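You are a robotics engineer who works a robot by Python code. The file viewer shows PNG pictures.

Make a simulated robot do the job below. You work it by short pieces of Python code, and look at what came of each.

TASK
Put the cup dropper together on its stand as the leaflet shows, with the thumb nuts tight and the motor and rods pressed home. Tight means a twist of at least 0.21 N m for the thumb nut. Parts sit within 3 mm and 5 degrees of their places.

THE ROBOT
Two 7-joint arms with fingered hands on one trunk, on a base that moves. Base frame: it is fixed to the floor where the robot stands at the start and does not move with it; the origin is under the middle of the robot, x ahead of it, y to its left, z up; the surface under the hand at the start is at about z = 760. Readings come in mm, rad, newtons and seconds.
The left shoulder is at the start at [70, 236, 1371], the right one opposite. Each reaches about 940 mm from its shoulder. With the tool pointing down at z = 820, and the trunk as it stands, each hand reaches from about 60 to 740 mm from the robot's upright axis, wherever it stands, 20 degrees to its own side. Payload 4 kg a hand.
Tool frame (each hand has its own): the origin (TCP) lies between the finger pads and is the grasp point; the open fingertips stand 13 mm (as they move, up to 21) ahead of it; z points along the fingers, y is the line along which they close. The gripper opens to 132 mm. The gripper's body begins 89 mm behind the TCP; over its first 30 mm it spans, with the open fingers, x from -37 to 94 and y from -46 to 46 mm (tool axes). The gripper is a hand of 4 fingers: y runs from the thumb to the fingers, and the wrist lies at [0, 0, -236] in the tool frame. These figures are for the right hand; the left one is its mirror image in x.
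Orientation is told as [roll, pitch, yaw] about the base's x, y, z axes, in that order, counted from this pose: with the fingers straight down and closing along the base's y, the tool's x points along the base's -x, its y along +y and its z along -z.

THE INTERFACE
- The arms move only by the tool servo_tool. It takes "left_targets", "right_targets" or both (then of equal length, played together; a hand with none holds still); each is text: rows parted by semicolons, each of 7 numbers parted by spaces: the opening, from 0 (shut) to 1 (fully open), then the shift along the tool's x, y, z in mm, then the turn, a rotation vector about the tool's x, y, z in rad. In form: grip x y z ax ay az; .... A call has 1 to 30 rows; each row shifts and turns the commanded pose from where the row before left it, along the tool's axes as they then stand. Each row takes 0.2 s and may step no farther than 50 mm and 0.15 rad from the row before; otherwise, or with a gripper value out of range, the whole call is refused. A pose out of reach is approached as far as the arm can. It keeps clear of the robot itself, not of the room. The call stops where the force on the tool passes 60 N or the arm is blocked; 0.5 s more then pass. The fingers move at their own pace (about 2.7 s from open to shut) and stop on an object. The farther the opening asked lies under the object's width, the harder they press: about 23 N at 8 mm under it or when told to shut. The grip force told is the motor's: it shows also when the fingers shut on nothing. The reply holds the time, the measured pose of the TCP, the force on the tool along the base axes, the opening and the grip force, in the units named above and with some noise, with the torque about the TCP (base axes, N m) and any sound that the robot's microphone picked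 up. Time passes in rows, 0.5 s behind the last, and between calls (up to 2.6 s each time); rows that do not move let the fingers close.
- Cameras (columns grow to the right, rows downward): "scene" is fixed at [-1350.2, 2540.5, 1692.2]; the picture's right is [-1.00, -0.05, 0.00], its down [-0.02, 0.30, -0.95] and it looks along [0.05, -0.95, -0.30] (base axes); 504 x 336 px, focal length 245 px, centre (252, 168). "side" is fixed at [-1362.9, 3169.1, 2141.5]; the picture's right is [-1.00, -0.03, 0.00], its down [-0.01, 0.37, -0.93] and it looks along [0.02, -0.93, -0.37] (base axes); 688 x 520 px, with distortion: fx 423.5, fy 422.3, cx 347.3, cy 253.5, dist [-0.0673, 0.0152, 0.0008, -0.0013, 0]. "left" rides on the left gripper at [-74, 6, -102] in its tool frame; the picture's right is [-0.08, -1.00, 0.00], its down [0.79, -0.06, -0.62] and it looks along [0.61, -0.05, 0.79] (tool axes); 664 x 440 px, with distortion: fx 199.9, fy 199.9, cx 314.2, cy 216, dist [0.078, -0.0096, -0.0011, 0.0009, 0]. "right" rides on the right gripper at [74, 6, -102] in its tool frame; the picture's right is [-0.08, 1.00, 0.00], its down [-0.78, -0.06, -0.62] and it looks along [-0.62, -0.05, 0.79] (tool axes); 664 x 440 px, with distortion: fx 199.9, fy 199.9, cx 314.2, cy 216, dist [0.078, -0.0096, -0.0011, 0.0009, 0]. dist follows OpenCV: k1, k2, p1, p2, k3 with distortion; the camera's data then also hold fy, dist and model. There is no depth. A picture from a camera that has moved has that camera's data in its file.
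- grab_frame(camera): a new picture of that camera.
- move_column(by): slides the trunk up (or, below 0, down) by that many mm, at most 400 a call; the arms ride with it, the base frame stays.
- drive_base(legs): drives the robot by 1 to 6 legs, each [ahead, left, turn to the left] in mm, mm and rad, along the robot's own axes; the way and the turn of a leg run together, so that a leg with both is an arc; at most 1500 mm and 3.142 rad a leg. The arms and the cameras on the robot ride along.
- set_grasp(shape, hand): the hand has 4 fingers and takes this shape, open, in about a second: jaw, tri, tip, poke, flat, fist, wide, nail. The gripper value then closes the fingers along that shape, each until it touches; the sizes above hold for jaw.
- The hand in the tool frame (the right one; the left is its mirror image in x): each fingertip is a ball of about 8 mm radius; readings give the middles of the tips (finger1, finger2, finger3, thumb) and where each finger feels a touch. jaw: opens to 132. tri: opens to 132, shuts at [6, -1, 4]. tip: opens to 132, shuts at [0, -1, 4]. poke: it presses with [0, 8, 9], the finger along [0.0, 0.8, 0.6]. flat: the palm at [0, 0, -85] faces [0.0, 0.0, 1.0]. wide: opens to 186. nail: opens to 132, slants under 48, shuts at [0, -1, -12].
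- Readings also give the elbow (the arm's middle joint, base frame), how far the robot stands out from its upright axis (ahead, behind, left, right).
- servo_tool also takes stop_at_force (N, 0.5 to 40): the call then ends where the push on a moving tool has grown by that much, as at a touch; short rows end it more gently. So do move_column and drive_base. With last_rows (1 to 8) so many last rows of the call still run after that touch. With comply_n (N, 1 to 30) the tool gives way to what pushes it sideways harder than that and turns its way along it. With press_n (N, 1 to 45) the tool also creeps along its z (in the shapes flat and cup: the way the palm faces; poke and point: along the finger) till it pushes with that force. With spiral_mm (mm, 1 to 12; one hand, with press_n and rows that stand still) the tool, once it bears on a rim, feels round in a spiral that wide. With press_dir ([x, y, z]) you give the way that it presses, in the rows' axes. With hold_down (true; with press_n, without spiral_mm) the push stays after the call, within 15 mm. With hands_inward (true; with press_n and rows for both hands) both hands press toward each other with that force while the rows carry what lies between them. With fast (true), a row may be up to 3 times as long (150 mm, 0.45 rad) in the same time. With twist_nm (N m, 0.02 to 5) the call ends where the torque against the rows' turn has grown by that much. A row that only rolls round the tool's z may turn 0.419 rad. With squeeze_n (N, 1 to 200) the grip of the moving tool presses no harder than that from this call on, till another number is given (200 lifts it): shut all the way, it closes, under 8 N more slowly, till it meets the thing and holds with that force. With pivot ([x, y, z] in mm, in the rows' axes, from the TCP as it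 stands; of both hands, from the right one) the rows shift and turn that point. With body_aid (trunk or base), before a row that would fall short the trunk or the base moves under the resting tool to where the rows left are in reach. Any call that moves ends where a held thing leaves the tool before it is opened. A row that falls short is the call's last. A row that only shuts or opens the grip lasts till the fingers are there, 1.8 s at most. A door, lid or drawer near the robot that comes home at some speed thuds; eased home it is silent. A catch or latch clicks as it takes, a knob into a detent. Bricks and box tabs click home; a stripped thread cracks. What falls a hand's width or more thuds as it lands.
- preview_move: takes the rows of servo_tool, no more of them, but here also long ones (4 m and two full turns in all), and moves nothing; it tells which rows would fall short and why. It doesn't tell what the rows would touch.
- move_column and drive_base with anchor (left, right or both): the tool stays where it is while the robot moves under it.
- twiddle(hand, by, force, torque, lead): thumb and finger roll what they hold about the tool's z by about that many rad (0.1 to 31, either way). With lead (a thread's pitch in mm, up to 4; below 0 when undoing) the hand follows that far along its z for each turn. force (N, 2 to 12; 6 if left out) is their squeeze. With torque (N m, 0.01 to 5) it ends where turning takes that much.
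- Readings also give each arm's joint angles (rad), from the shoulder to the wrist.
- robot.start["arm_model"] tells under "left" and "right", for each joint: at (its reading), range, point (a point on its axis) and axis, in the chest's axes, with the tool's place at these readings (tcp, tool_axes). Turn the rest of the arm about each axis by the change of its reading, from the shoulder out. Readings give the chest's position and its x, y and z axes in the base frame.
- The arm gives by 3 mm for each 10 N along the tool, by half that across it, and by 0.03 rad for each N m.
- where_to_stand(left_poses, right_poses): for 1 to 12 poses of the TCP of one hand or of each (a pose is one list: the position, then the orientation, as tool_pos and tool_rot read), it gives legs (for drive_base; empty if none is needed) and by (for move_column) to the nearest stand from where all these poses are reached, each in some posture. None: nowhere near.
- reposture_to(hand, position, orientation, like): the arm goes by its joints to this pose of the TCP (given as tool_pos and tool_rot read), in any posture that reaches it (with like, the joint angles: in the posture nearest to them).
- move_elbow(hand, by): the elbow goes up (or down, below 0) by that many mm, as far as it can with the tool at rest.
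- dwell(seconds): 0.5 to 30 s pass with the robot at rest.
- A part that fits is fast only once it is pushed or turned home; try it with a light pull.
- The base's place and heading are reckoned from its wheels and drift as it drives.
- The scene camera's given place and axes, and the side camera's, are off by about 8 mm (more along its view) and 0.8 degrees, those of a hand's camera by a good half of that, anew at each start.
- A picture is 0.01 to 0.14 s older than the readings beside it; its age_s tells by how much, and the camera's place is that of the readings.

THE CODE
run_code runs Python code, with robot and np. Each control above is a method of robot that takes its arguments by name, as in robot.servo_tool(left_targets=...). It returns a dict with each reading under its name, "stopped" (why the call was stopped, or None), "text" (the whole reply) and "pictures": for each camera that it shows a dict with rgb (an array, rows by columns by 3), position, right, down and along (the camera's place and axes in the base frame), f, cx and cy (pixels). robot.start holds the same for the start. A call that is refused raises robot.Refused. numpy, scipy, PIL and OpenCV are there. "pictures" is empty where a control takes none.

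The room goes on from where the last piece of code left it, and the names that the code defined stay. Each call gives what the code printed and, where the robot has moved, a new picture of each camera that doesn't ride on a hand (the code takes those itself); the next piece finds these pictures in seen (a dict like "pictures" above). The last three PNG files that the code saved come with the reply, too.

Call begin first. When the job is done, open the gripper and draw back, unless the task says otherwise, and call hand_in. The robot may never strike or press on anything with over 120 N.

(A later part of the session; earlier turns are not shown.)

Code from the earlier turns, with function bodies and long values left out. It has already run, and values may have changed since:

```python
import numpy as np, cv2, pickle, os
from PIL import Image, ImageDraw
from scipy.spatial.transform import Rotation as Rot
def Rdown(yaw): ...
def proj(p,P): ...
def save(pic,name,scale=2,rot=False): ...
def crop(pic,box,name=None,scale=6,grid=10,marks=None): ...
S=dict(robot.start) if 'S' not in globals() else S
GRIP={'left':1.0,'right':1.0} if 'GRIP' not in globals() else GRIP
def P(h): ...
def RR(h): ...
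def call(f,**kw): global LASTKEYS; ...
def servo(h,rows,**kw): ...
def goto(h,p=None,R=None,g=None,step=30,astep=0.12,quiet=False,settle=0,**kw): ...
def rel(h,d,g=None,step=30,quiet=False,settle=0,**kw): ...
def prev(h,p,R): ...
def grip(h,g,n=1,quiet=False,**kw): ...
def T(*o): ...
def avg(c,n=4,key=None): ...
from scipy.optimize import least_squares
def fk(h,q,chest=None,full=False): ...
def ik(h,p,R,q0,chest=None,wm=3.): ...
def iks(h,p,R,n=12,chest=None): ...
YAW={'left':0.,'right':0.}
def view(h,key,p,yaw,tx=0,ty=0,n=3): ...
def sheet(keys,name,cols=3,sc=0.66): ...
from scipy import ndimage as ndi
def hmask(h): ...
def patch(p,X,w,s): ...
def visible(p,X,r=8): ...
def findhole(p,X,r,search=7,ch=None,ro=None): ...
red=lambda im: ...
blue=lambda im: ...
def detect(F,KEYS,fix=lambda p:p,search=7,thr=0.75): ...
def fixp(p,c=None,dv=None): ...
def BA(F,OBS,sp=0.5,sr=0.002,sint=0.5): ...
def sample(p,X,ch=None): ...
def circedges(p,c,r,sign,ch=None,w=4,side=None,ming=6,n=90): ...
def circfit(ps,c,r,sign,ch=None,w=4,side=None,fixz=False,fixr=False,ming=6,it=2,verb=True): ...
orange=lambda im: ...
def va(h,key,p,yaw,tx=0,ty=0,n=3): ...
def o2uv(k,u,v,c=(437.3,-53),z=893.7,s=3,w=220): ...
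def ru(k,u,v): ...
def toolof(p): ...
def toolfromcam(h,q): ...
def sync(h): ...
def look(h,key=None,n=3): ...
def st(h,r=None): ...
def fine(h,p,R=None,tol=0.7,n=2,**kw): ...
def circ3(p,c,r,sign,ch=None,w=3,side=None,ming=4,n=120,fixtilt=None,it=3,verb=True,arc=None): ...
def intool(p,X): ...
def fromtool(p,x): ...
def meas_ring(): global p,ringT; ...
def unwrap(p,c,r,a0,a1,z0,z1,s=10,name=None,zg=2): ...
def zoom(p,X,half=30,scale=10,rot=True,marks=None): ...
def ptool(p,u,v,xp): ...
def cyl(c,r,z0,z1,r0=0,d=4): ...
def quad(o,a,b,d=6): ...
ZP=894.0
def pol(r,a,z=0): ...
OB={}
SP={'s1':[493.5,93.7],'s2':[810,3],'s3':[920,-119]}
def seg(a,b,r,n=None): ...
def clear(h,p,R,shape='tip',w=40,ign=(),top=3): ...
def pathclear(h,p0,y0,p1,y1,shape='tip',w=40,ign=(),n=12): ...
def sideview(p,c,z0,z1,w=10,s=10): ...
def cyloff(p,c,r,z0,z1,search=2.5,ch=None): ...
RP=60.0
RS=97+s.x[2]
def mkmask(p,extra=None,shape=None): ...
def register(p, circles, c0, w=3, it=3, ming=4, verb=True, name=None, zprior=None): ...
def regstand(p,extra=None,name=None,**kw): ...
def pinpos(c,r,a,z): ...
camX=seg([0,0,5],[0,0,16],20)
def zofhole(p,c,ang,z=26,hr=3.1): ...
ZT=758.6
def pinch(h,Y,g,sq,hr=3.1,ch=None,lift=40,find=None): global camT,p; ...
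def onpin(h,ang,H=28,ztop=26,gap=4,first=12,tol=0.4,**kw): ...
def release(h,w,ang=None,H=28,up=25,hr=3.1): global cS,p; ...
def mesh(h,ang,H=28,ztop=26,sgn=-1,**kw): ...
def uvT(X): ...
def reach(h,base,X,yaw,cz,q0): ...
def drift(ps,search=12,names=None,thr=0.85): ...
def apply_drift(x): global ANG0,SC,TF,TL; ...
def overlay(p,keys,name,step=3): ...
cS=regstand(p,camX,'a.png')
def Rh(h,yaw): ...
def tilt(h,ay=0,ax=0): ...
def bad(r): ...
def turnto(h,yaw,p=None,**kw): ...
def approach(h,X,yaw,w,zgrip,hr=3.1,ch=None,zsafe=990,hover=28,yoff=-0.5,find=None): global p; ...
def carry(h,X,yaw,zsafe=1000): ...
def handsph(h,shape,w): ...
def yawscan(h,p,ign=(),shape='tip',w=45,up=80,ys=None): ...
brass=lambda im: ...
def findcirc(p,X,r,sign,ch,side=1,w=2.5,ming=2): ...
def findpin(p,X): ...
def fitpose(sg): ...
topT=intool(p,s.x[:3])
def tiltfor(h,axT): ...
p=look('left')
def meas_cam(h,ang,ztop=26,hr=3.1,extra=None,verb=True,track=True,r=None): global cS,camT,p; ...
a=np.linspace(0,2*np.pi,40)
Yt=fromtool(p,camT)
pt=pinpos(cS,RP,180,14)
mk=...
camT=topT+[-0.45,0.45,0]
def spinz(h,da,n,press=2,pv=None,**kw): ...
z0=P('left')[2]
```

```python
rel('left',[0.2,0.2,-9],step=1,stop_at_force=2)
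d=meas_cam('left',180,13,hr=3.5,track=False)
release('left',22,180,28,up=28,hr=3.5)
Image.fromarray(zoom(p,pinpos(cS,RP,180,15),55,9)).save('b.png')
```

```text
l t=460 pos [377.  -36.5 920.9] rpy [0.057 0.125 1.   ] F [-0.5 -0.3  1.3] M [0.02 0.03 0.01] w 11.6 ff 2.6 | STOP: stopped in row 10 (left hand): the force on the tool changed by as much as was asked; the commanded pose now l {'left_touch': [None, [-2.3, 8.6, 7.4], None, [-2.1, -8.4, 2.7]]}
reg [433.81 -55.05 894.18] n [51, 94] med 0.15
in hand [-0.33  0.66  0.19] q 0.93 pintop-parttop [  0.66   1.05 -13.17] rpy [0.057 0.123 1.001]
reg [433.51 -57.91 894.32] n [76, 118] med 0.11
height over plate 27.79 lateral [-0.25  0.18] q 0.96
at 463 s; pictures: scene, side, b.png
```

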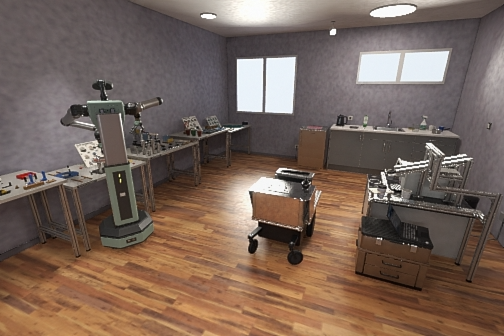

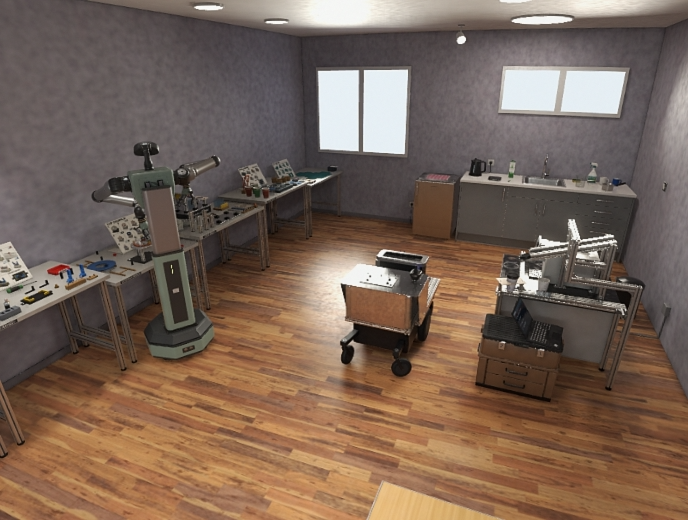

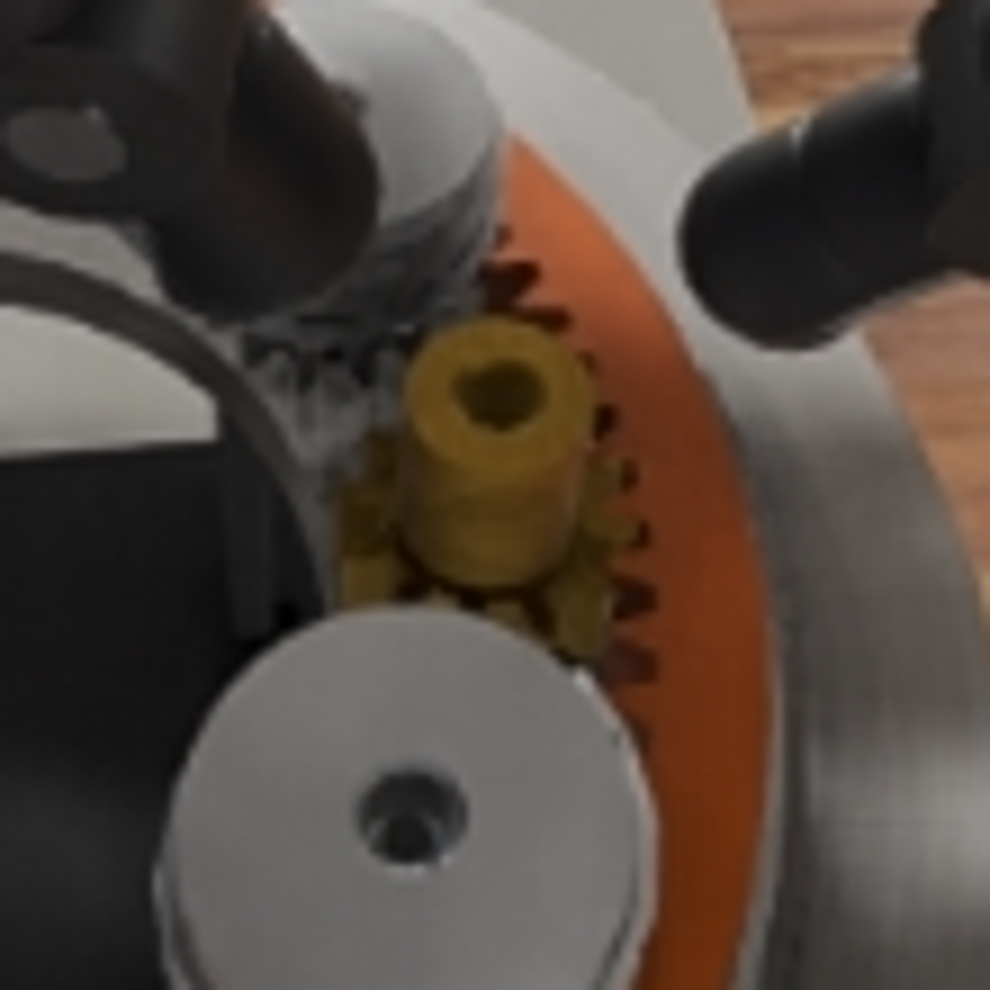

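```python
OB['pins']=np.vstack([cyl(pol(60,180),14,ZP,ZP+10),cyl(pol(60,180),8,ZP,ZP+28)])
rel('left',[0,0,35],quiet=True); tilt('left',0)
X=pol(RP,180,0)+np.array([75*0.94,-75*0.335,945]); print(clear('left',X,Rdown(2.8),'tip',22))
turnto('left',2.8,[X[0],X[1],985],quiet=True); sync('left')
goto('left',X,Rdown(2.8),step=10,stop_at_force=4,settle=1)
p=look('left','g1',8); cS=regstand(p)
for a in (0,72,144,216,288): print(a,end=' '); zofhole(p,cS,a,28)
im=patch(p,pinpos(cS,RP,180,28),30,20); Image.fromarray(np.clip(im*1.5,0,255).astype(np.uint8)).save('a.png')
save(p,'b.png',rot=True)
```

```text
[(14.7, 'pin1'), (17.4, 'pin4'), (26.2, 'pin0')]
l t=469 pos [446.5 -62.  944.6] rpy [ 0.002 -0.002  2.793] F [ 0.9  0.7 -0.1] M [ 0.   -0.02  0.03] w 20.9 ff 0.1  
reg [434.52 -56.45 895.3 ] n [68, 120] med 0.16
0 height over plate 28.39 lateral [-0.16 -0.44] q 0.97
72 height over plate 27.27 lateral [ 0.1  -0.39] q 0.85
144 height over plate 26.38 lateral [ 0.11 -0.11] q 0.68
216 height over plate 28.50 lateral [0.36 0.04] q 0.69
288 height over plate 28.63 lateral [0.07 0.05] q 0.86
at 469 s; pictures: scene, side, a.png, b.png
```

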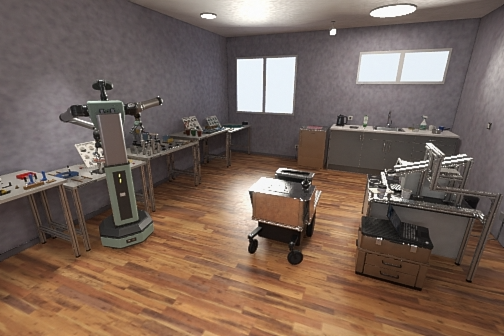

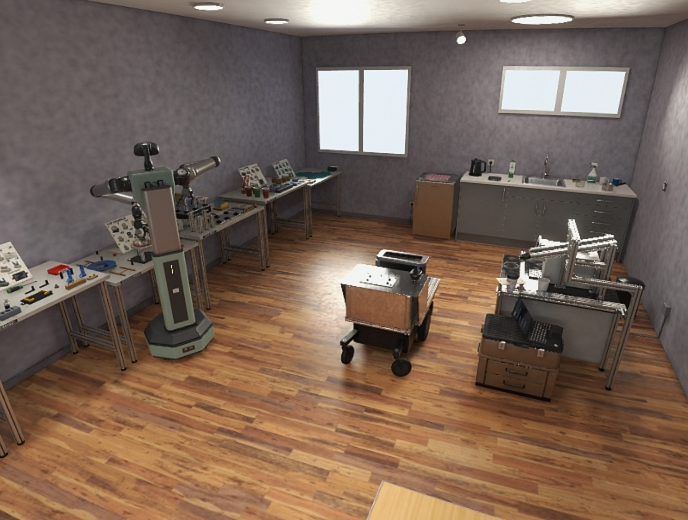

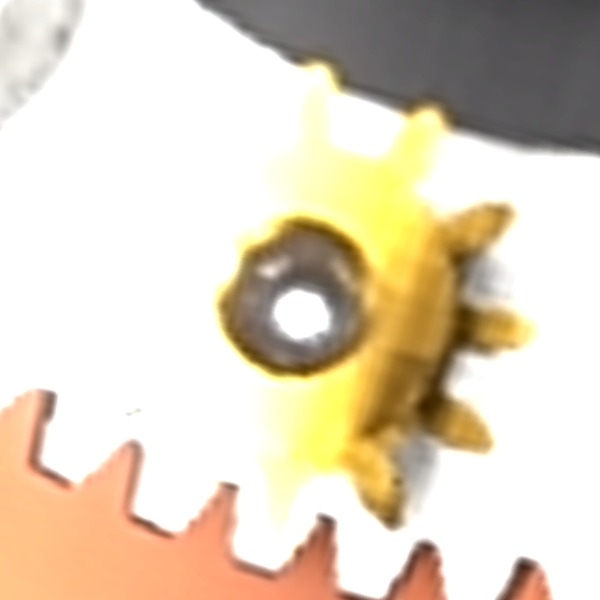

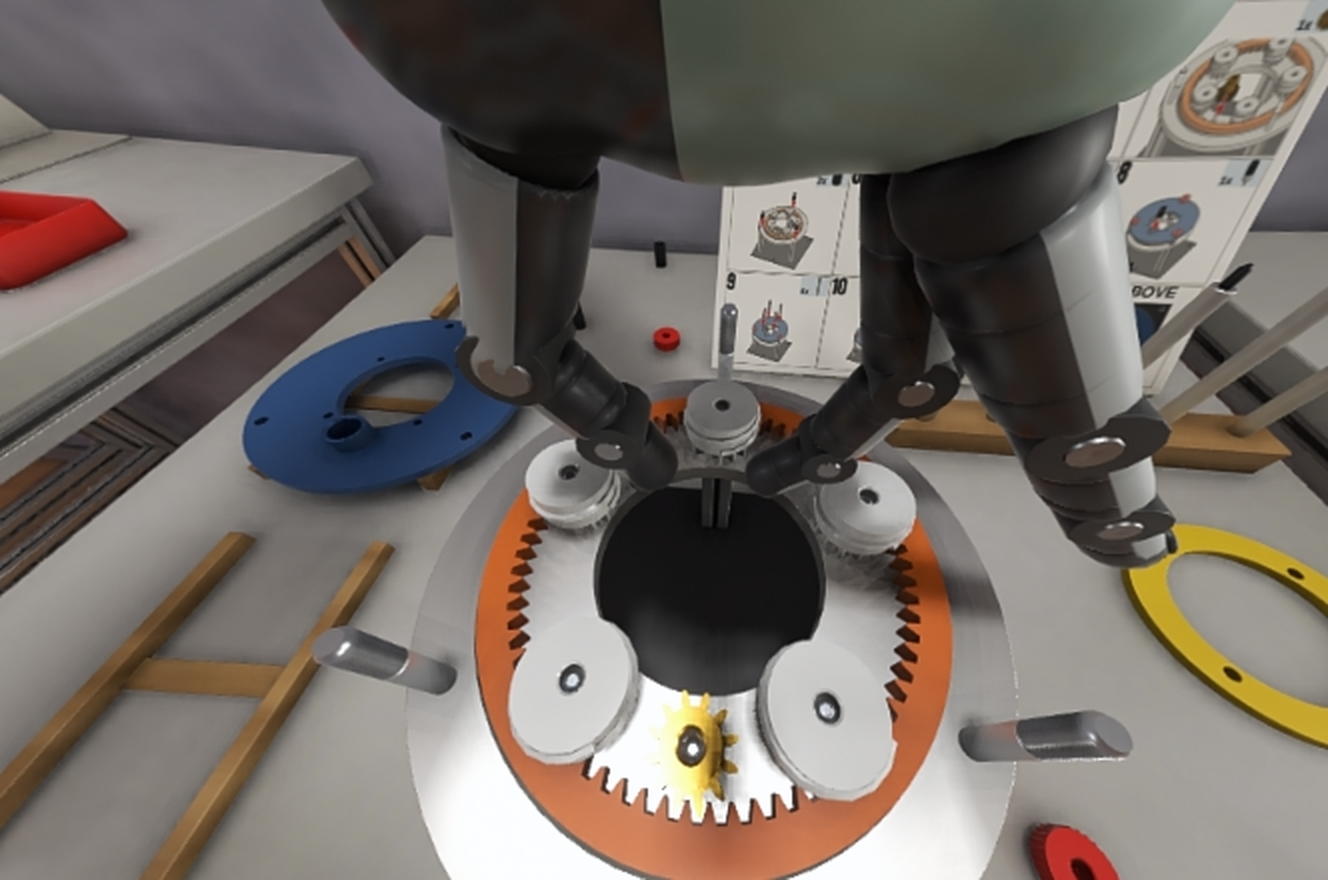

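```python
def cylhull(p,B,ax,r,H,n=72):
    a=np.linspace(0,2*np.pi,n,endpoint=False); ax=ax/np.linalg.norm(ax); e1=np.cross(ax,[0,1.,0]); e1/=np.linalg.norm(e1); e2=np.cross(ax,e1)
    C=r*(np.outer(np.cos(a),e1)+np.outer(np.sin(a),e2)); uv=proj(p,np.vstack([B+C,B+ax*H+C]))
    idx=cv2.convexHull(uv.astype(np.float32),returnPoints=False).ravel(); return uv[idx]
def hulldist(Hh,pts):
    e=np.roll(Hh,-1,0)-Hh; nn=np.c_[e[:,1],-e[:,0]]/np.linalg.norm(e,axis=1)[:,None]
    if ((Hh.mean(0)-Hh[0])@nn[0])>0: nn=-nn
    return ((pts[:,None,:]-Hh[None])*nn[None]).sum(2).max(1)
def hulledges(p,Hh,w,ch=None,sign=1,ming=3,mask=None):
    im=p['rgb'].astype(np.float32); g=im.mean(2) if ch is None else ch(im); out=[]
    cl=np.vstack([Hh,Hh[:1]]); L=np.r_[0,np.cumsum(np.linalg.norm(np.diff(cl,axis=0),axis=1))]; ss=np.arange(0,L[-1],1.0)
    Q=np.c_[np.interp(ss,L,cl[:,0]),np.interp(ss,L,cl[:,1])]; Tn=np.roll(Q,-1,0)-np.roll(Q,1,0); N=np.c_[Tn[:,1],-Tn[:,0]]; N/=np.linalg.norm(N,axis=1)[:,None]
    if ((Q-Q.mean(0))*N).sum()<0: N=-N
    t=np.arange(-w,w+.01,.2); Pp=Q[:,None]+N[:,None]*t[None,:,None]
    v=ndi.map_coordinates(g,[Pp[...,1].ravel(),Pp[...,0].ravel()],order=3,mode='nearest').reshape(len(Q),-1); gr=np.gradient(ndi.gaussian_filter1d(v,1.5,axis=1),.2,axis=1); gr=np.abs(gr) if sign==0 else gr*sign
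    for i in range(len(Q)):
        if not(1<Q[i,0]<662 and 1<Q[i,1]<438): continue
        if mask is not None and mask[int(round(Q[i,1])),int(round(Q[i,0]))]: continue
        j=gr[i].argmax()
        if 0<j<len(t)-1 and gr[i,j]>ming:
            dj=.5*(gr[i,j-1]-gr[i,j+1])/(gr[i,j-1]-2*gr[i,j]+gr[i,j+1]); out.append(Q[i]+N[i]*(t[j]+.2*dj))
    return np.array(out).reshape(-1,2)
def cylfit(ps,B,ax,r,H,sig,w=4,ch=None,sign=1,ming=3,name=None,verb=True,it=4):
    # x = B(3), tilt(2), r, H ; sig = prior sigmas
    ax=np.array(ax,float)/np.linalg.norm(ax); x=np.r_[B,0,0,r,H].astype(float); x0=x.copy(); sig=np.array(sig,float)
    A=lambda x: Rot.from_rotvec([x[3],x[4],0]).apply(ax)
    for _ in range(it):
        E=[hulledges(q,cylhull(q,x[:3],A(x),x[5],x[6]),w,ch,sign,ming,q.get('mask')) for q in ps]
        def res(x): return np.r_[np.concatenate([hulldist(cylhull(q,x[:3],A(x),x[5],x[6]),e) for q,e in zip(ps,E) if len(e)])/0.4,(x-x0)/sig]
        s=least_squares(res,x,loss='soft_l1',x_scale=[1,1,1,.05,.05,1,1],diff_step=None); x=s.x; w=max(1.5,w*.6)
    if verb: print('cyl B',x[:3].round(2),'axis',A(x).round(3),'r %.2f H %.2f'%(x[5],x[6]),'n',[len(e) for e in E],'med px %.2f'%(0.4*np.median(np.abs(s.fun))))
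    if name:
        q=ps[0]; Hh=cylhull(q,x[:3],A(x),x[5],x[6]); c=Hh.mean(0); hw=int(np.abs(Hh-c).max()+14); box=[int(c[0])-hw,int(c[1])-hw,int(c[0])+hw,int(c[1])+hw]; sc=int(400/hw)
        im=crop(q,box,scale=sc,grid=0,marks=E[0]).copy(); cv2.polylines(im,[((Hh-box[:2]+.5)*sc).astype(np.int32)],True,(255,0,255),1); Image.fromarray(im[::-1,::-1]).save(name)
    return x[:3],A(x),x[5],x[6]
rel('left',[0,0,50],quiet=True)
turnto('left',1.6,[680,0,1000],quiet=True); GRIP['left']=26/132
r=call('move_column',by=-130); sync('left')
yawscan('left',[*SP['s2'],786],['s2'],w=26,up=100,ys=np.arange(-1.6,4.2,.3))
turnto('left',1.4,[*SP['s2'],815],quiet=True,settle=1)
p=look('left','sp2',4); mkmask(p)
B,ax,rs,Hs=cylfit([p],[*SP['s2'],ZT],[0,0,1],7.5,30,[5,5,.01,1e-4,1e-4,1,3],name='a.png')
```

```text
-1.60:(18.6, 'rest2')  -1.30:(5.3, 'rest2')  -1.00:(4.1, 'rest2')  -0.70:(4.3, 'rest2')  -0.40:(4.1, 'rest2')  -0.10:(-2.5, 'cover')  0.20:(-5.3, 'cover')  0.50:(-5.2, 'cover')  0.80:(-5.4, 'cover')  1.10:(-3.7, 'cover')  1.40:(12.5, 'cover')  1.70:(36.7, 'cover')  2.00:(17.0, 'n3')  2.30:(7.7, 'n3')  2.60:(12.2, 'n3')  2.90:(8.7, 'n3')  3.20:(24.5, 'n3')  3.50:(39.5, 'cover')  3.80:(39.4, 'cover')  4.10:(42.8, 'cover')  
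cyl B [807.85  -8.06 758.6 ] axis [-0.  0.  1.] r 7.87 H 29.42 n [93] med px 0.08
at 476 s; pictures: scene, side, a.png
```

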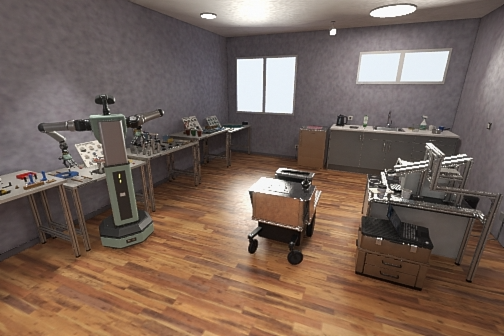

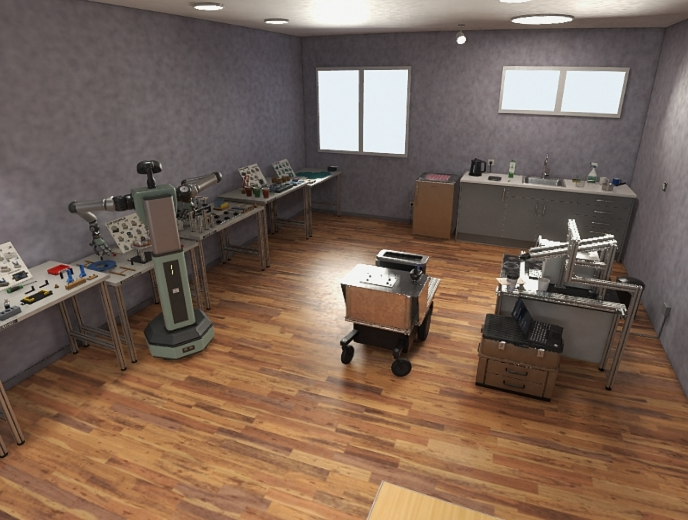

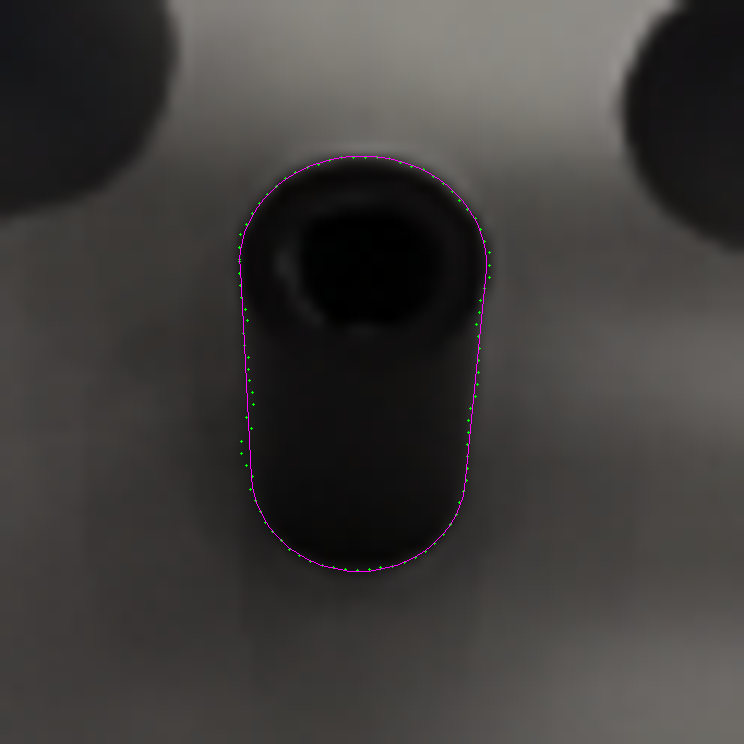

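```python
RSP,HSP=7.9,29.8
def findsp(p,X,name=None):
    mkmask(p); B,ax,r,H=cylfit([p],[X[0],X[1],ZT],[0,0,1],RSP,HSP,[5,5,.01,1e-4,1e-4,.1,.3],name=name); return B+[0,0,HSP],1.0
def centre(h,find,yoff=-0.5,tol=0.45,n=3):
    global p
    for i in range(n+1):
        p=look(h); Y,q=find(p); d=Y-fromtool(p,[0,yoff,4.5]); d[2]=0; dt=p['tool'][1].T@d; print('offset in tool',dt.round(2))
        if (abs(dt[0])<tol and abs(dt[1])<1.0) or i==n: break
        rel(h,d*0.8,quiet=True,settle=2)
    return Y
def inhand(h,r,H,name=None,sig=None,**kw):
    global p,BT,AT
    p=look(h,None,4); mkmask(p); tp,Rt=p['tool']
    B,ax,_,_=cylfit([p],fromtool(p,BT),Rt@AT,r,H,sig or [3,3,.7,.15,.15,.05,.1],name=name,verb=False,w=2.5,**kw)
    BT=intool(p,B); AT=Rt.T@ax; print('in hand: bottom',BT.round(2),'top',(BT+H*AT).round(2),'axis',AT.round(3),'world axis',ax.round(3))
def grabsp(h,k,yaw,zsafe,zg=785.5):
    global BT,AT,p
    X=np.array([*SP[k],ZT+HSP]); f=lambda p:findsp(p,X)
    approach(h,X,yaw,26,zg,zsafe=zsafe,find=f)
    Y=centre(h,f)
    BT=intool(p,Y-[0,0,HSP]); AT=p['tool'][1].T@np.array([0,0,1.])
    grip(h,0.03,2,squeeze_n=5)
    inhand(h,RSP,HSP)
    rel(h,[0,0,40],step=8,settle=1)
    inhand(h,RSP,HSP,'a.png')
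SP['s2']=list(B[:2])
grabsp('left','s2',1.7,812)
```

```text
cyl B [807.86  -8.49 758.6 ] axis [-0. -0.  1.] r 7.85 H 29.80 n [93] med px 0.08
seen [807.862  -8.492 788.4  ] q 1.00
l t=480 pos [807.2 -10.  785.4] rpy [-0.003  0.004  1.695] F [-0.4 -0.3  0.4] M [-0.05 -0.03  0.02] w 25.6 ff 0.1  
cyl B [809.11 -10.75 758.6 ] axis [0. 0. 1.] r 7.85 H 29.94 n [112] med px 0.11
part - pinch point [ 0.56 -0.88  7.58] in tool [ 0.97 -0.96 -3.08] q 1.00
cyl B [809.12 -10.75 758.6 ] axis [0. 0. 1.] r 7.86 H 29.92 n [112] med px 0.12
offset in tool [ 0.95 -0.45  0.  ]
cyl B [809.16  -9.57 758.6 ] axis [ 0. -0.  1.] r 7.78 H 29.81 n [112] med px 0.10
offset in tool [-0.43  0.03 -0.  ]
l t=483 pos [808.   -9.5 784.5] rpy [-0.003  0.004  1.695] F [-0.1  1.  -0.6] M [ 0.02 -0.02  0.04] w 11.6 ff 5.1  {'left_touch': [None, [-0.1, 7.0, 4.8], None, [-0.3, -7.1, 4.2]], 'left_mean force': [-0.06, 0.03, 0.08]}
in hand: bottom [-0.03  0.01 27.1 ] top [ 1.17 -0.19 -2.68] axis [ 0.04  -0.007 -0.999] world axis [ 0.01  -0.037  0.999]
l t=484 pos [808.9 -10.7 824.8] rpy [-0.003  0.004  1.695] F [-1.3 -0.1 -0.7] M [ 0.02  0.   -0.03] w 9.7 ff 5.2  {'left_touch': [None, [-0.1, 6.8, 4.8], None, [0.5, -7.9, 3.7]]}
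in hand: bottom [ 0.3  -0.94 27.25] top [ 0.34  0.36 -2.52] axis [ 0.001  0.044 -0.999] world axis [-0.043 -0.005  0.999]
at 484 s; pictures: scene, side, a.png
```

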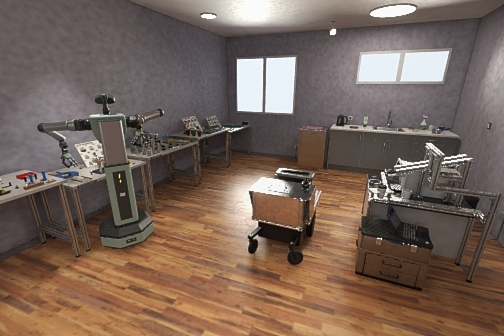

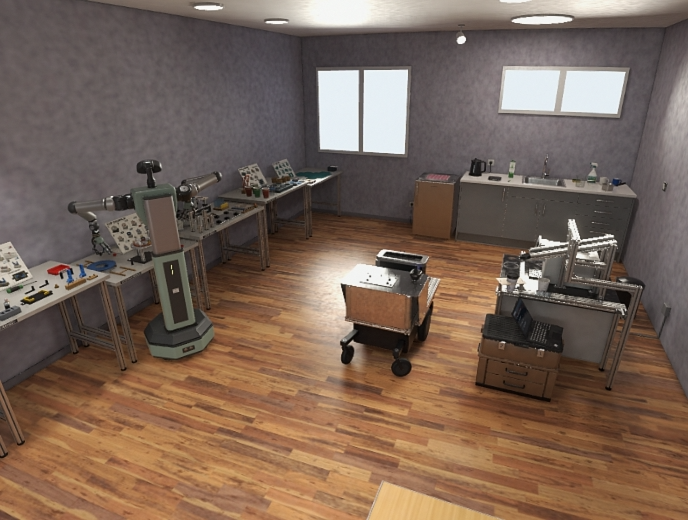

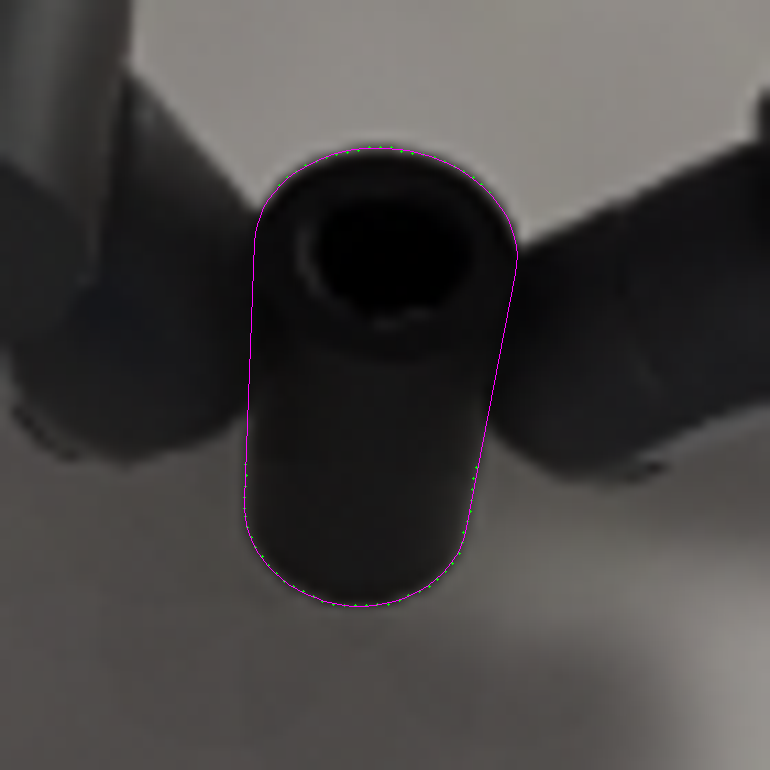

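```python
del OB['s2']
goto('left',[700,10,880],quiet=True)
r=call('move_column',by=140); print(S['chest position'],S['trunk travel left (down, up)']); sync('left')
for i in range(3):
    print('stud',i); yawscan('left',pol(RS,120*i,ZP+27),['stud%d'%i],w=24,ys=np.arange(-1.6,4.2,.3))
```

```text
[188.3, 111.2, 1452.2] [-935.0, 5.0]
stud 0
-1.60:(-8.3, 'pin0')  -1.30:(-4.5, 'pin0')  -1.00:(2.5, 'pin0')  -0.70:(5.2, 'ring')  -0.40:(9.7, 'ring')  -0.10:(7.1, 'ring')  0.20:(-6.9, 'pin1')  0.50:(-6.8, 'pin1')  0.80:(-7.5, 'pin1')  1.10:(-7.4, 'pin0')  1.40:(-7.4, 'pin4')  1.70:(-7.7, 'pin4')  2.00:(-6.8, 'pin4')  2.30:(-5.2, 'pin4')  2.60:(8.3, 'ring')  2.90:(8.1, 'ring')  3.20:(4.1, 'ring')  3.50:(0.1, 'pin0')  3.80:(-6.9, 'pin0')  4.10:(-8.4, 'pin0')  
stud 1
-1.60:(8.2, 'ring')  -1.30:(8.3, 'ring')  -1.00:(4.2, 'ring')  -0.70:(-1.7, 'pin2')  -0.40:(-4.0, 'pin2')  -0.10:(-2.6, 'pin2')  0.20:(2.6, 'ring')  0.50:(2.6, 'ring')  0.80:(2.5, 'ring')  1.10:(2.7, 'ring')  1.40:(5.4, 'ring')  1.70:(9.9, 'ring')  2.00:(7.1, 'ring')  2.30:(-6.9, 'pins')  2.60:(-2.8, 'pin2')  2.90:(-7.5, 'pins')  3.20:(-0.1, 'pin2')  3.50:(-6.7, 'pin1')  3.80:(-7.4, 'pin1')  4.10:(-8.0, 'pin1')  
stud 2
-1.60:(-5.1, 'pin4')  -1.30:(-7.3, 'pin4')  -1.00:(-2.2, 'pin4')  -0.70:(-1.4, 'pin3')  -0.40:(-6.7, 'pins')  -0.10:(-4.6, 'pins')  0.20:(-2.9, 'pins')  0.50:(8.4, 'ring')  0.80:(8.3, 'ring')  1.10:(4.3, 'ring')  1.40:(2.5, 'ring')  1.70:(2.6, 'ring')  2.00:(2.7, 'ring')  2.30:(0.5, 'pin3')  2.60:(-3.8, 'pin3')  2.90:(-4.0, 'pin3')  3.20:(-0.0, 'pin3')  3.50:(5.3, 'ring')  3.80:(9.9, 'ring')  4.10:(2.5, 'pin4')
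at 488 s; pictures: scene, side
```

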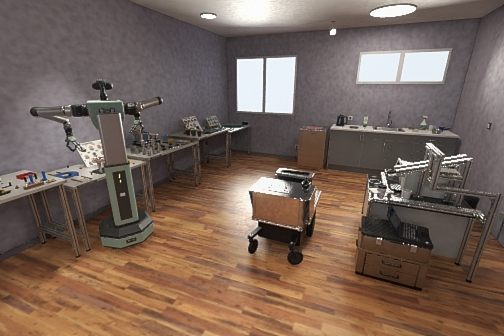

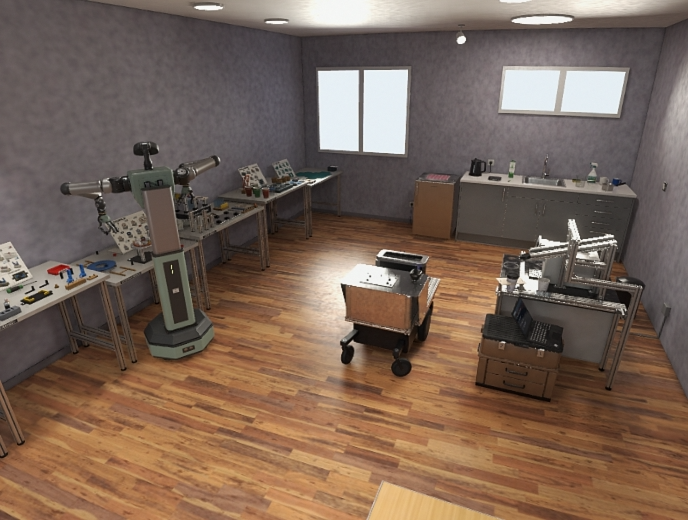

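```python
tiltfor('left',AT)
turnto('left',2.8,[560,-40,1020],quiet=True)
prev('left',pol(RS,240,1000),Rh('left',3.8))
turnto('left',3.8,pol(RS,240,1000),settle=1); print(S['left_joint angles'])
inhand('left',RSP,HSP,'a.png')
spX=seg([0,0,0],[0,0,24],11)
cS=regstand(p,spX,'b.png')
X=pinpos(cS,RS,240,54); print(cyloff(p,X,4,cS[2]+4,cS[2]+26), X-fromtool(p,BT))
a=np.linspace(0,2*np.pi,20)
Image.fromarray(zoom(p,X,40,11,marks=np.vstack([X+np.c_[4*np.cos(a),4*np.sin(a),0*a],X+np.c_[4*np.cos(a),4*np.sin(a),0*a-54]]))).save('c.png')
```

```text
tilt [-0.044  0.001  0.   ] [-0.  0.  1.]
left hand would fall short: row 4, 5 (row 4: joint 5, 7 at its end (1 is at the shoulder); short by 43.0 mm and 0.209 rad; another posture of the arm reaches the last pose; with body_aid the robot looks for a place from which the rows are in reach)
left fingertips at the last pose, as now bent (base frame): [[389.0, -199.0, 1001.0], [365.0, -131.0, 995.0], [425.0, -171.0, 1001.0], [348.0, -108.0, 994.0]]
l t=492 pos [ 437.1  -89.3 1007.1] rpy [ 0.042 -0.003 -2.878] F [0.4 0.2 0.7] M [0.01 0.   0.03] w 10.4 ff 4.8  {'left_touch': [None, [-0.6, 6.8, 4.5], None, [-0.1, -8.1, 3.5]], 'left hand out of reach, approached as far as the arm can': 'row 5 (row 5: joint 5, 7 at its end (1 is at the shoulder); short by 4.0 mm and 0.017 rad)'}
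l t=492 pos [ 437.1  -89.3 1007.1] rpy [ 0.042 -0.003 -2.878] F [0.4 0.2 0.7] M [0.01 0.   0.03] w 10.4 ff 4.8  {'left_touch': [None, [-0.6, 6.8, 4.5], None, [-0.1, -8.1, 3.5]], 'left hand out of reach, approached as far as the arm can': 'row 5 (row 5: joint 5, 7 at its end (1 is at the shoulder); short by 4.0 mm and 0.017 rad)'}
Traceback (most recent call last):
  File "code83", line 5, in <module>
    turnto('left',3.8,pol(RS,240,1000),settle=1); print(S['left_joint angles'])
    ~~~~~~^^^^^^^^^^^^^^^^^^^^^^^^^^^^^^^^^^^^^^
  File "code66", line 15, in turnto
    YAW[h]+=(S[h+'_tool_rot'][2]-YAW[h]+np.pi)%(2*np.pi)-np.pi; st(h); raise RuntimeError('turnto fell short')
                                                                       ^^^^^^^^^^^^^^^^^^^^^^^^^^^^^^^^^^^^^^^
RuntimeError: turnto fell short
at 492 s; pictures: scene, side
```

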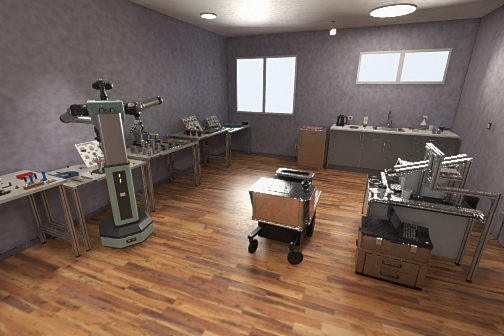

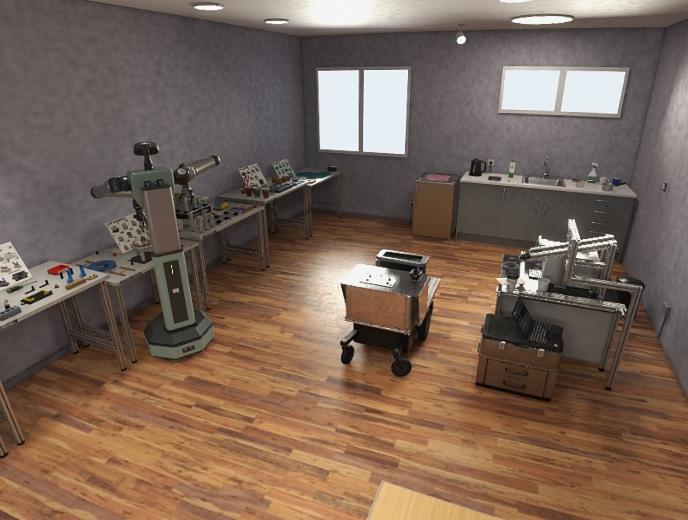

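```python
turnto('left',0.68,pol(RS,240,1000),settle=1); print(S['left_joint angles'])
inhand('left',RSP,HSP,'a.png')
spX=seg([0,0,0],[0,0,24],11)
cS=regstand(p,spX,'b.png')
X=pinpos(cS,RS,240,54); print(cyloff(p,X,4,cS[2]+4,cS[2]+26), X-fromtool(p,BT))
a=np.linspace(0,2*np.pi,20)
Image.fromarray(zoom(p,X,40,11,marks=np.vstack([X+np.c_[4*np.cos(a),4*np.sin(a),0*a],X+np.c_[4*np.cos(a),4*np.sin(a),0*a-54]]))).save('c.png')
```

```text
l t=494 pos [ 398.3 -104.  1003.3] rpy [0.04  0.008 2.049] F [ 0.1 -0.4 -0.2] M [0.02 0.   0.03] w 10.4 ff 4.7  {'left_touch': [None, [0.0, 7.4, 5.3], None, [0.2, -8.2, 4.7]]}
l t=497 pos [ 354.4 -120.2 1000.9] rpy [0.044 0.004 0.675] F [ 0.  -0.4 -0.6] M [-0.04  0.03  0.02] w 10.4 ff 4.9  {'left_touch': [None, [-0.1, 7.0, 5.3], None, [0.0, -7.1, 4.1]]}
[1.552, 0.065, -2.066, 2.107, -1.119, -0.225, 0.459]
in hand: bottom [ 0.35 -0.73 27.09] top [ 0.43  0.15 -2.7 ] axis [ 0.003  0.03  -1.   ] world axis [ 0.011 -0.012  1.   ]
reg [433.49 -56.61 894.22] n [48, 109] med 0.14
(np.float64(-0.3599999999999981), array([-0.608,  0.794,  0.   ]), np.float64(1.7038460344673219)) [  4.335   1.597 -25.396]
at 497 s; pictures: scene, side, a.png, b.png, c.png
```

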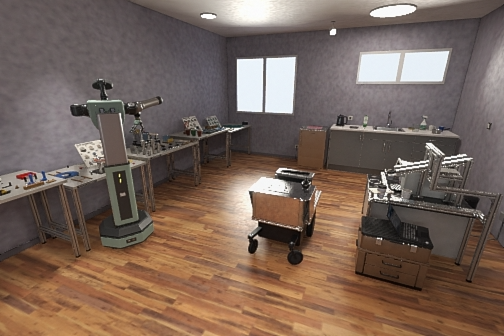

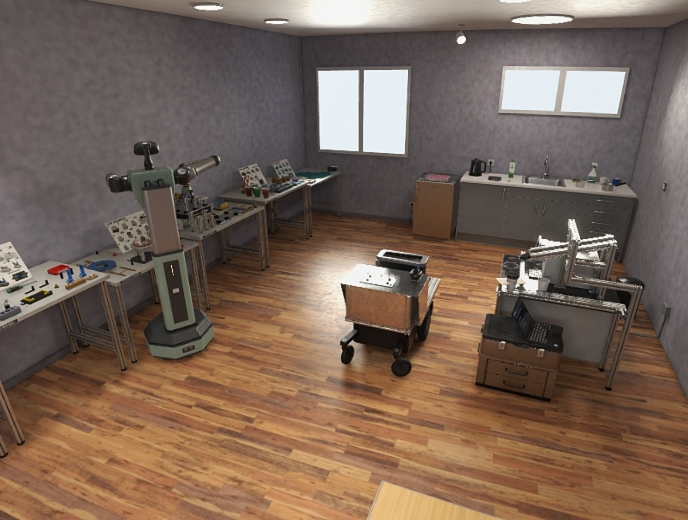

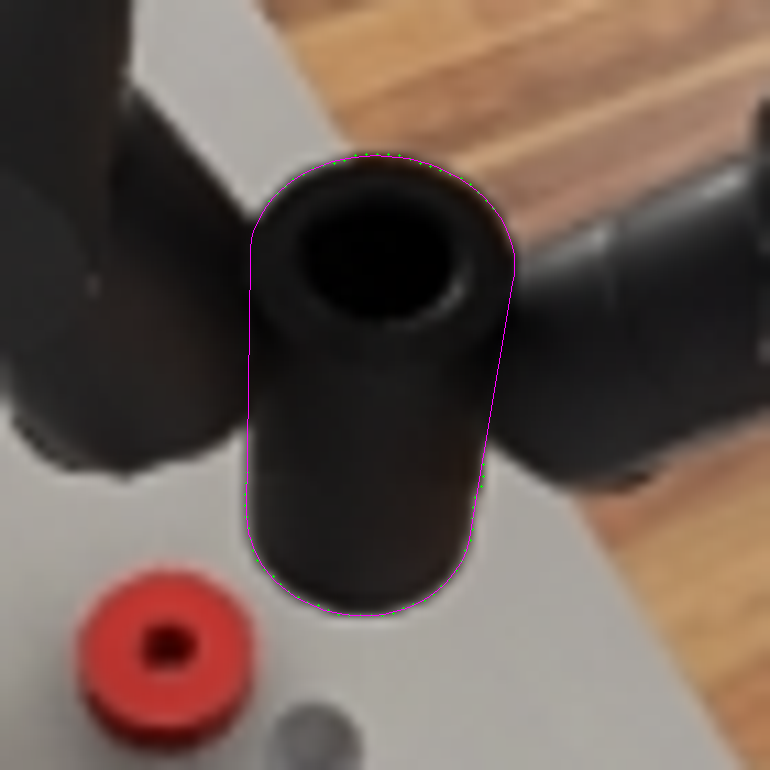

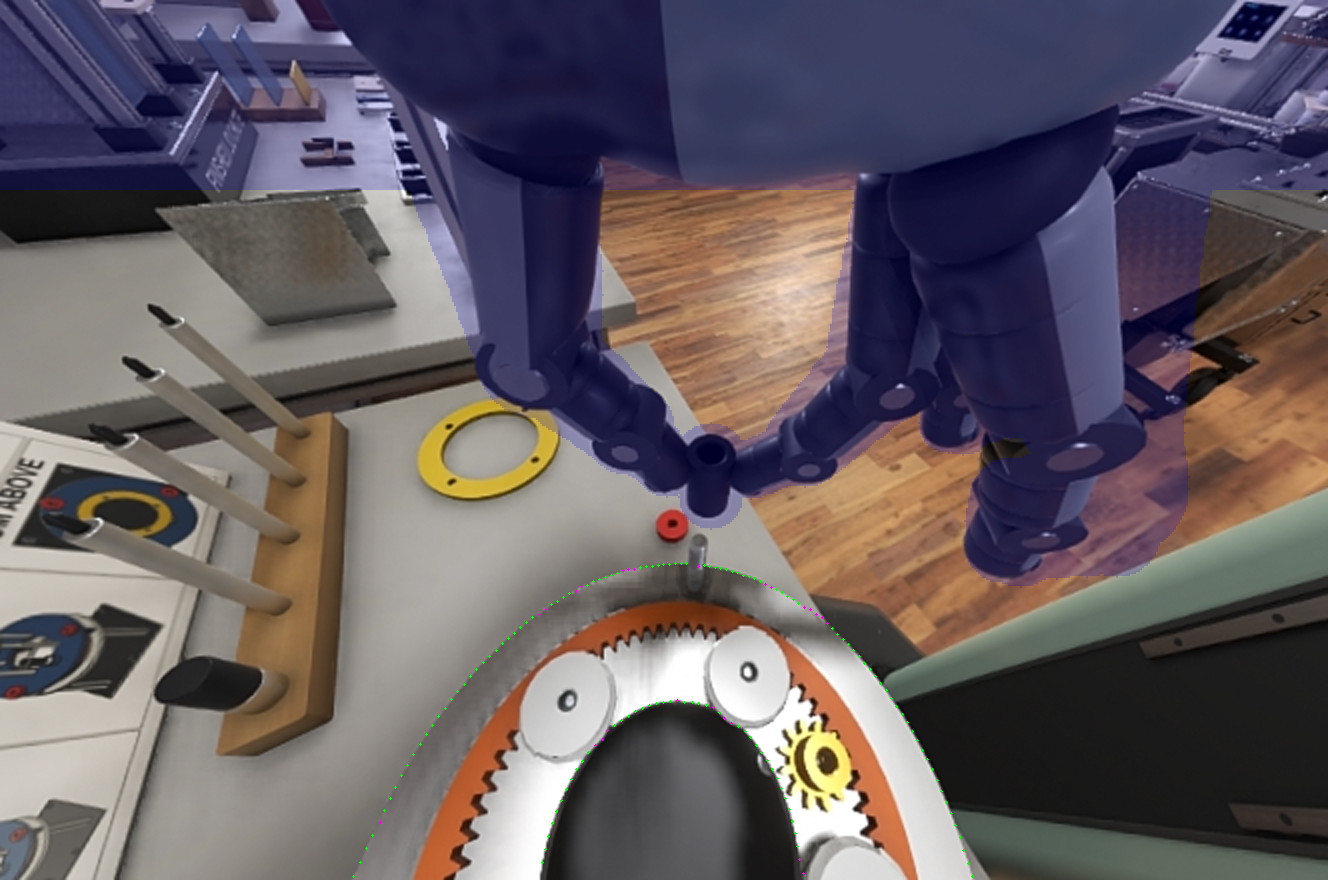

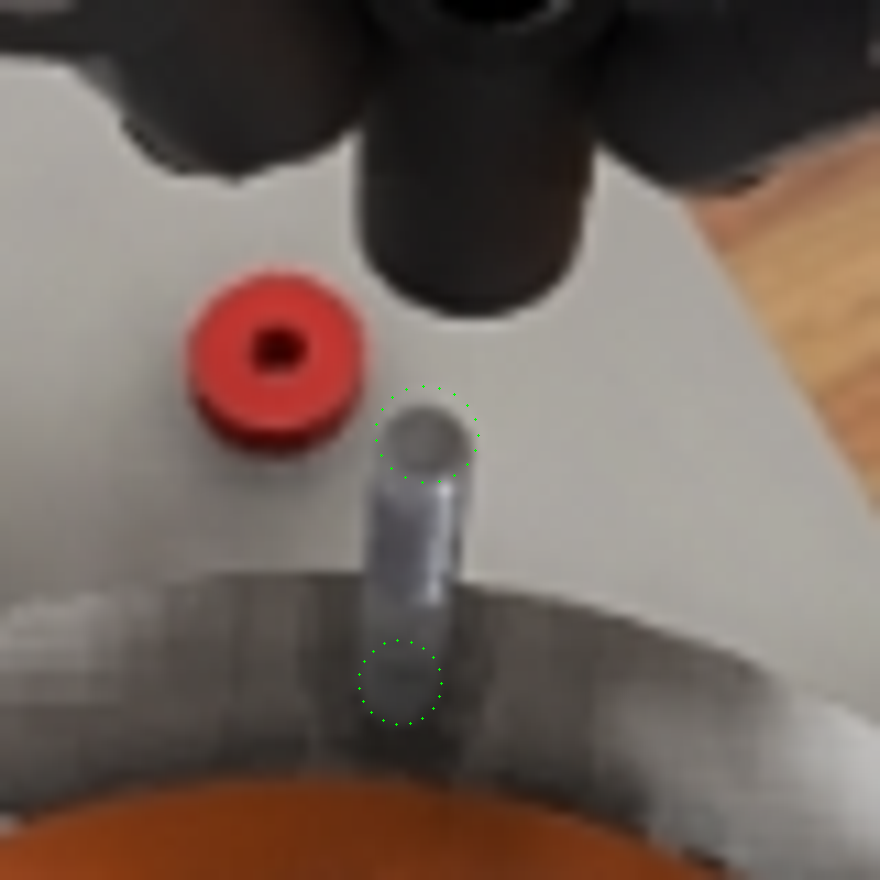

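```python
RS=97.2
def meas_b(h,r_,ang,ztop,extra,reg=None):
    global p,cS
    p=look(h); cS=(reg or regstand)(p,extra,verb=False)
    d=pinpos(cS,r_,ang,ztop)-fromtool(p,BT); print('target - bottom',d.round(2),'c',cS.round(1),'rpy',np.array(S[h+'_tool_rot'])); return d
def align_b(h,r_,ang,ztop,extra,gap=4,tol=0.5,reg=None):
    d=meas_b(h,r_,ang,ztop,extra,reg)
    if abs(d[2]+gap)>8:
        rel(h,[d[0],d[1],0],quiet=True); r=rel(h,[0,0,d[2]+gap],step=5,stop_at_force=3,settle=1,quiet=True); d=meas_b(h,r_,ang,ztop,extra,reg)
    for i in range(4):
        if np.hypot(*d[:2])<=tol: break
        rel(h,[d[0]*.7,d[1]*.7,0],settle=2,quiet=True); d=meas_b(h,r_,ang,ztop,extra,reg)
    return d
def putsp(h,ang):
    d=align_b(h,RS,ang,53.5,spX)
    r=rel(h,[d[0]*.5,d[1]*.5,d[2]-10],step=1.5,stop_at_force=2)
    d=meas_b(h,RS,ang,0,spX)
    if r['stopped']: return False
    r=rel(h,[d[0]*.5,d[1]*.5,d[2]+5],step=4,stop_at_force=2); d=meas_b(h,RS,ang,0,spX)
    if r['stopped']: return False
    r=rel(h,[0,0,d[2]-2],step=1,stop_at_force=2); d=meas_b(h,RS,ang,0,spX)
    return True
ok=putsp('left',240)
save(p,'a.png',rot=True)
```

```text
target - bottom [  4.49   1.72 -25.89] c [433.5 -56.6 894.2] rpy [0.045 0.004 0.674]
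target - bottom [-0.24 -0.28 -2.96] c [432.3 -57.  894.1] rpy [0.048 0.004 0.675]
l t=501 pos [ 359.9 -118.2  965.4] rpy [0.047 0.004 0.676] F [-0.7 -1.2  0.3] M [ 0.   -0.03  0.01] w 10.4 ff 4.6  {'left_touch': [None, [0.3, 6.9, 5.1], None, [0.3, -7.8, 4.7]]}
target - bottom [ -0.11  -0.89 -44.16] c [434.8 -57.3 893.9] rpy [0.045 0.004 0.674]
l t=504 pos [ 359.1 -117.9  926.2] rpy [0.047 0.004 0.676] F [-0.9 -0.2  0.2] M [-0.01 -0.01  0.02] w 10.6 ff 5.3  {'left_touch': [None, [0.3, 6.9, 5.3], None, [1.2, -6.4, 3.6]]}
target - bottom [ 0.12  0.37 -4.7 ] c [433.2 -57.4 893.9] rpy [0.045 0.003 0.675]
l t=506 pos [ 358.  -117.5  919.6] rpy [0.045 0.005 0.674] F [-1.3 -0.4  1.1] M [-0.02  0.02 -0.02] w 10.7 ff 5.0  {'left_touch': [None, [-0.2, 7.5, 5.5], None, [0.2, -8.1, 4.5]]}
target - bottom [ 0.42 -0.37  1.86] c [433.8 -55.6 895.5] rpy [0.047 0.005 0.675]
at 506 s; pictures: scene, side, a.png
```

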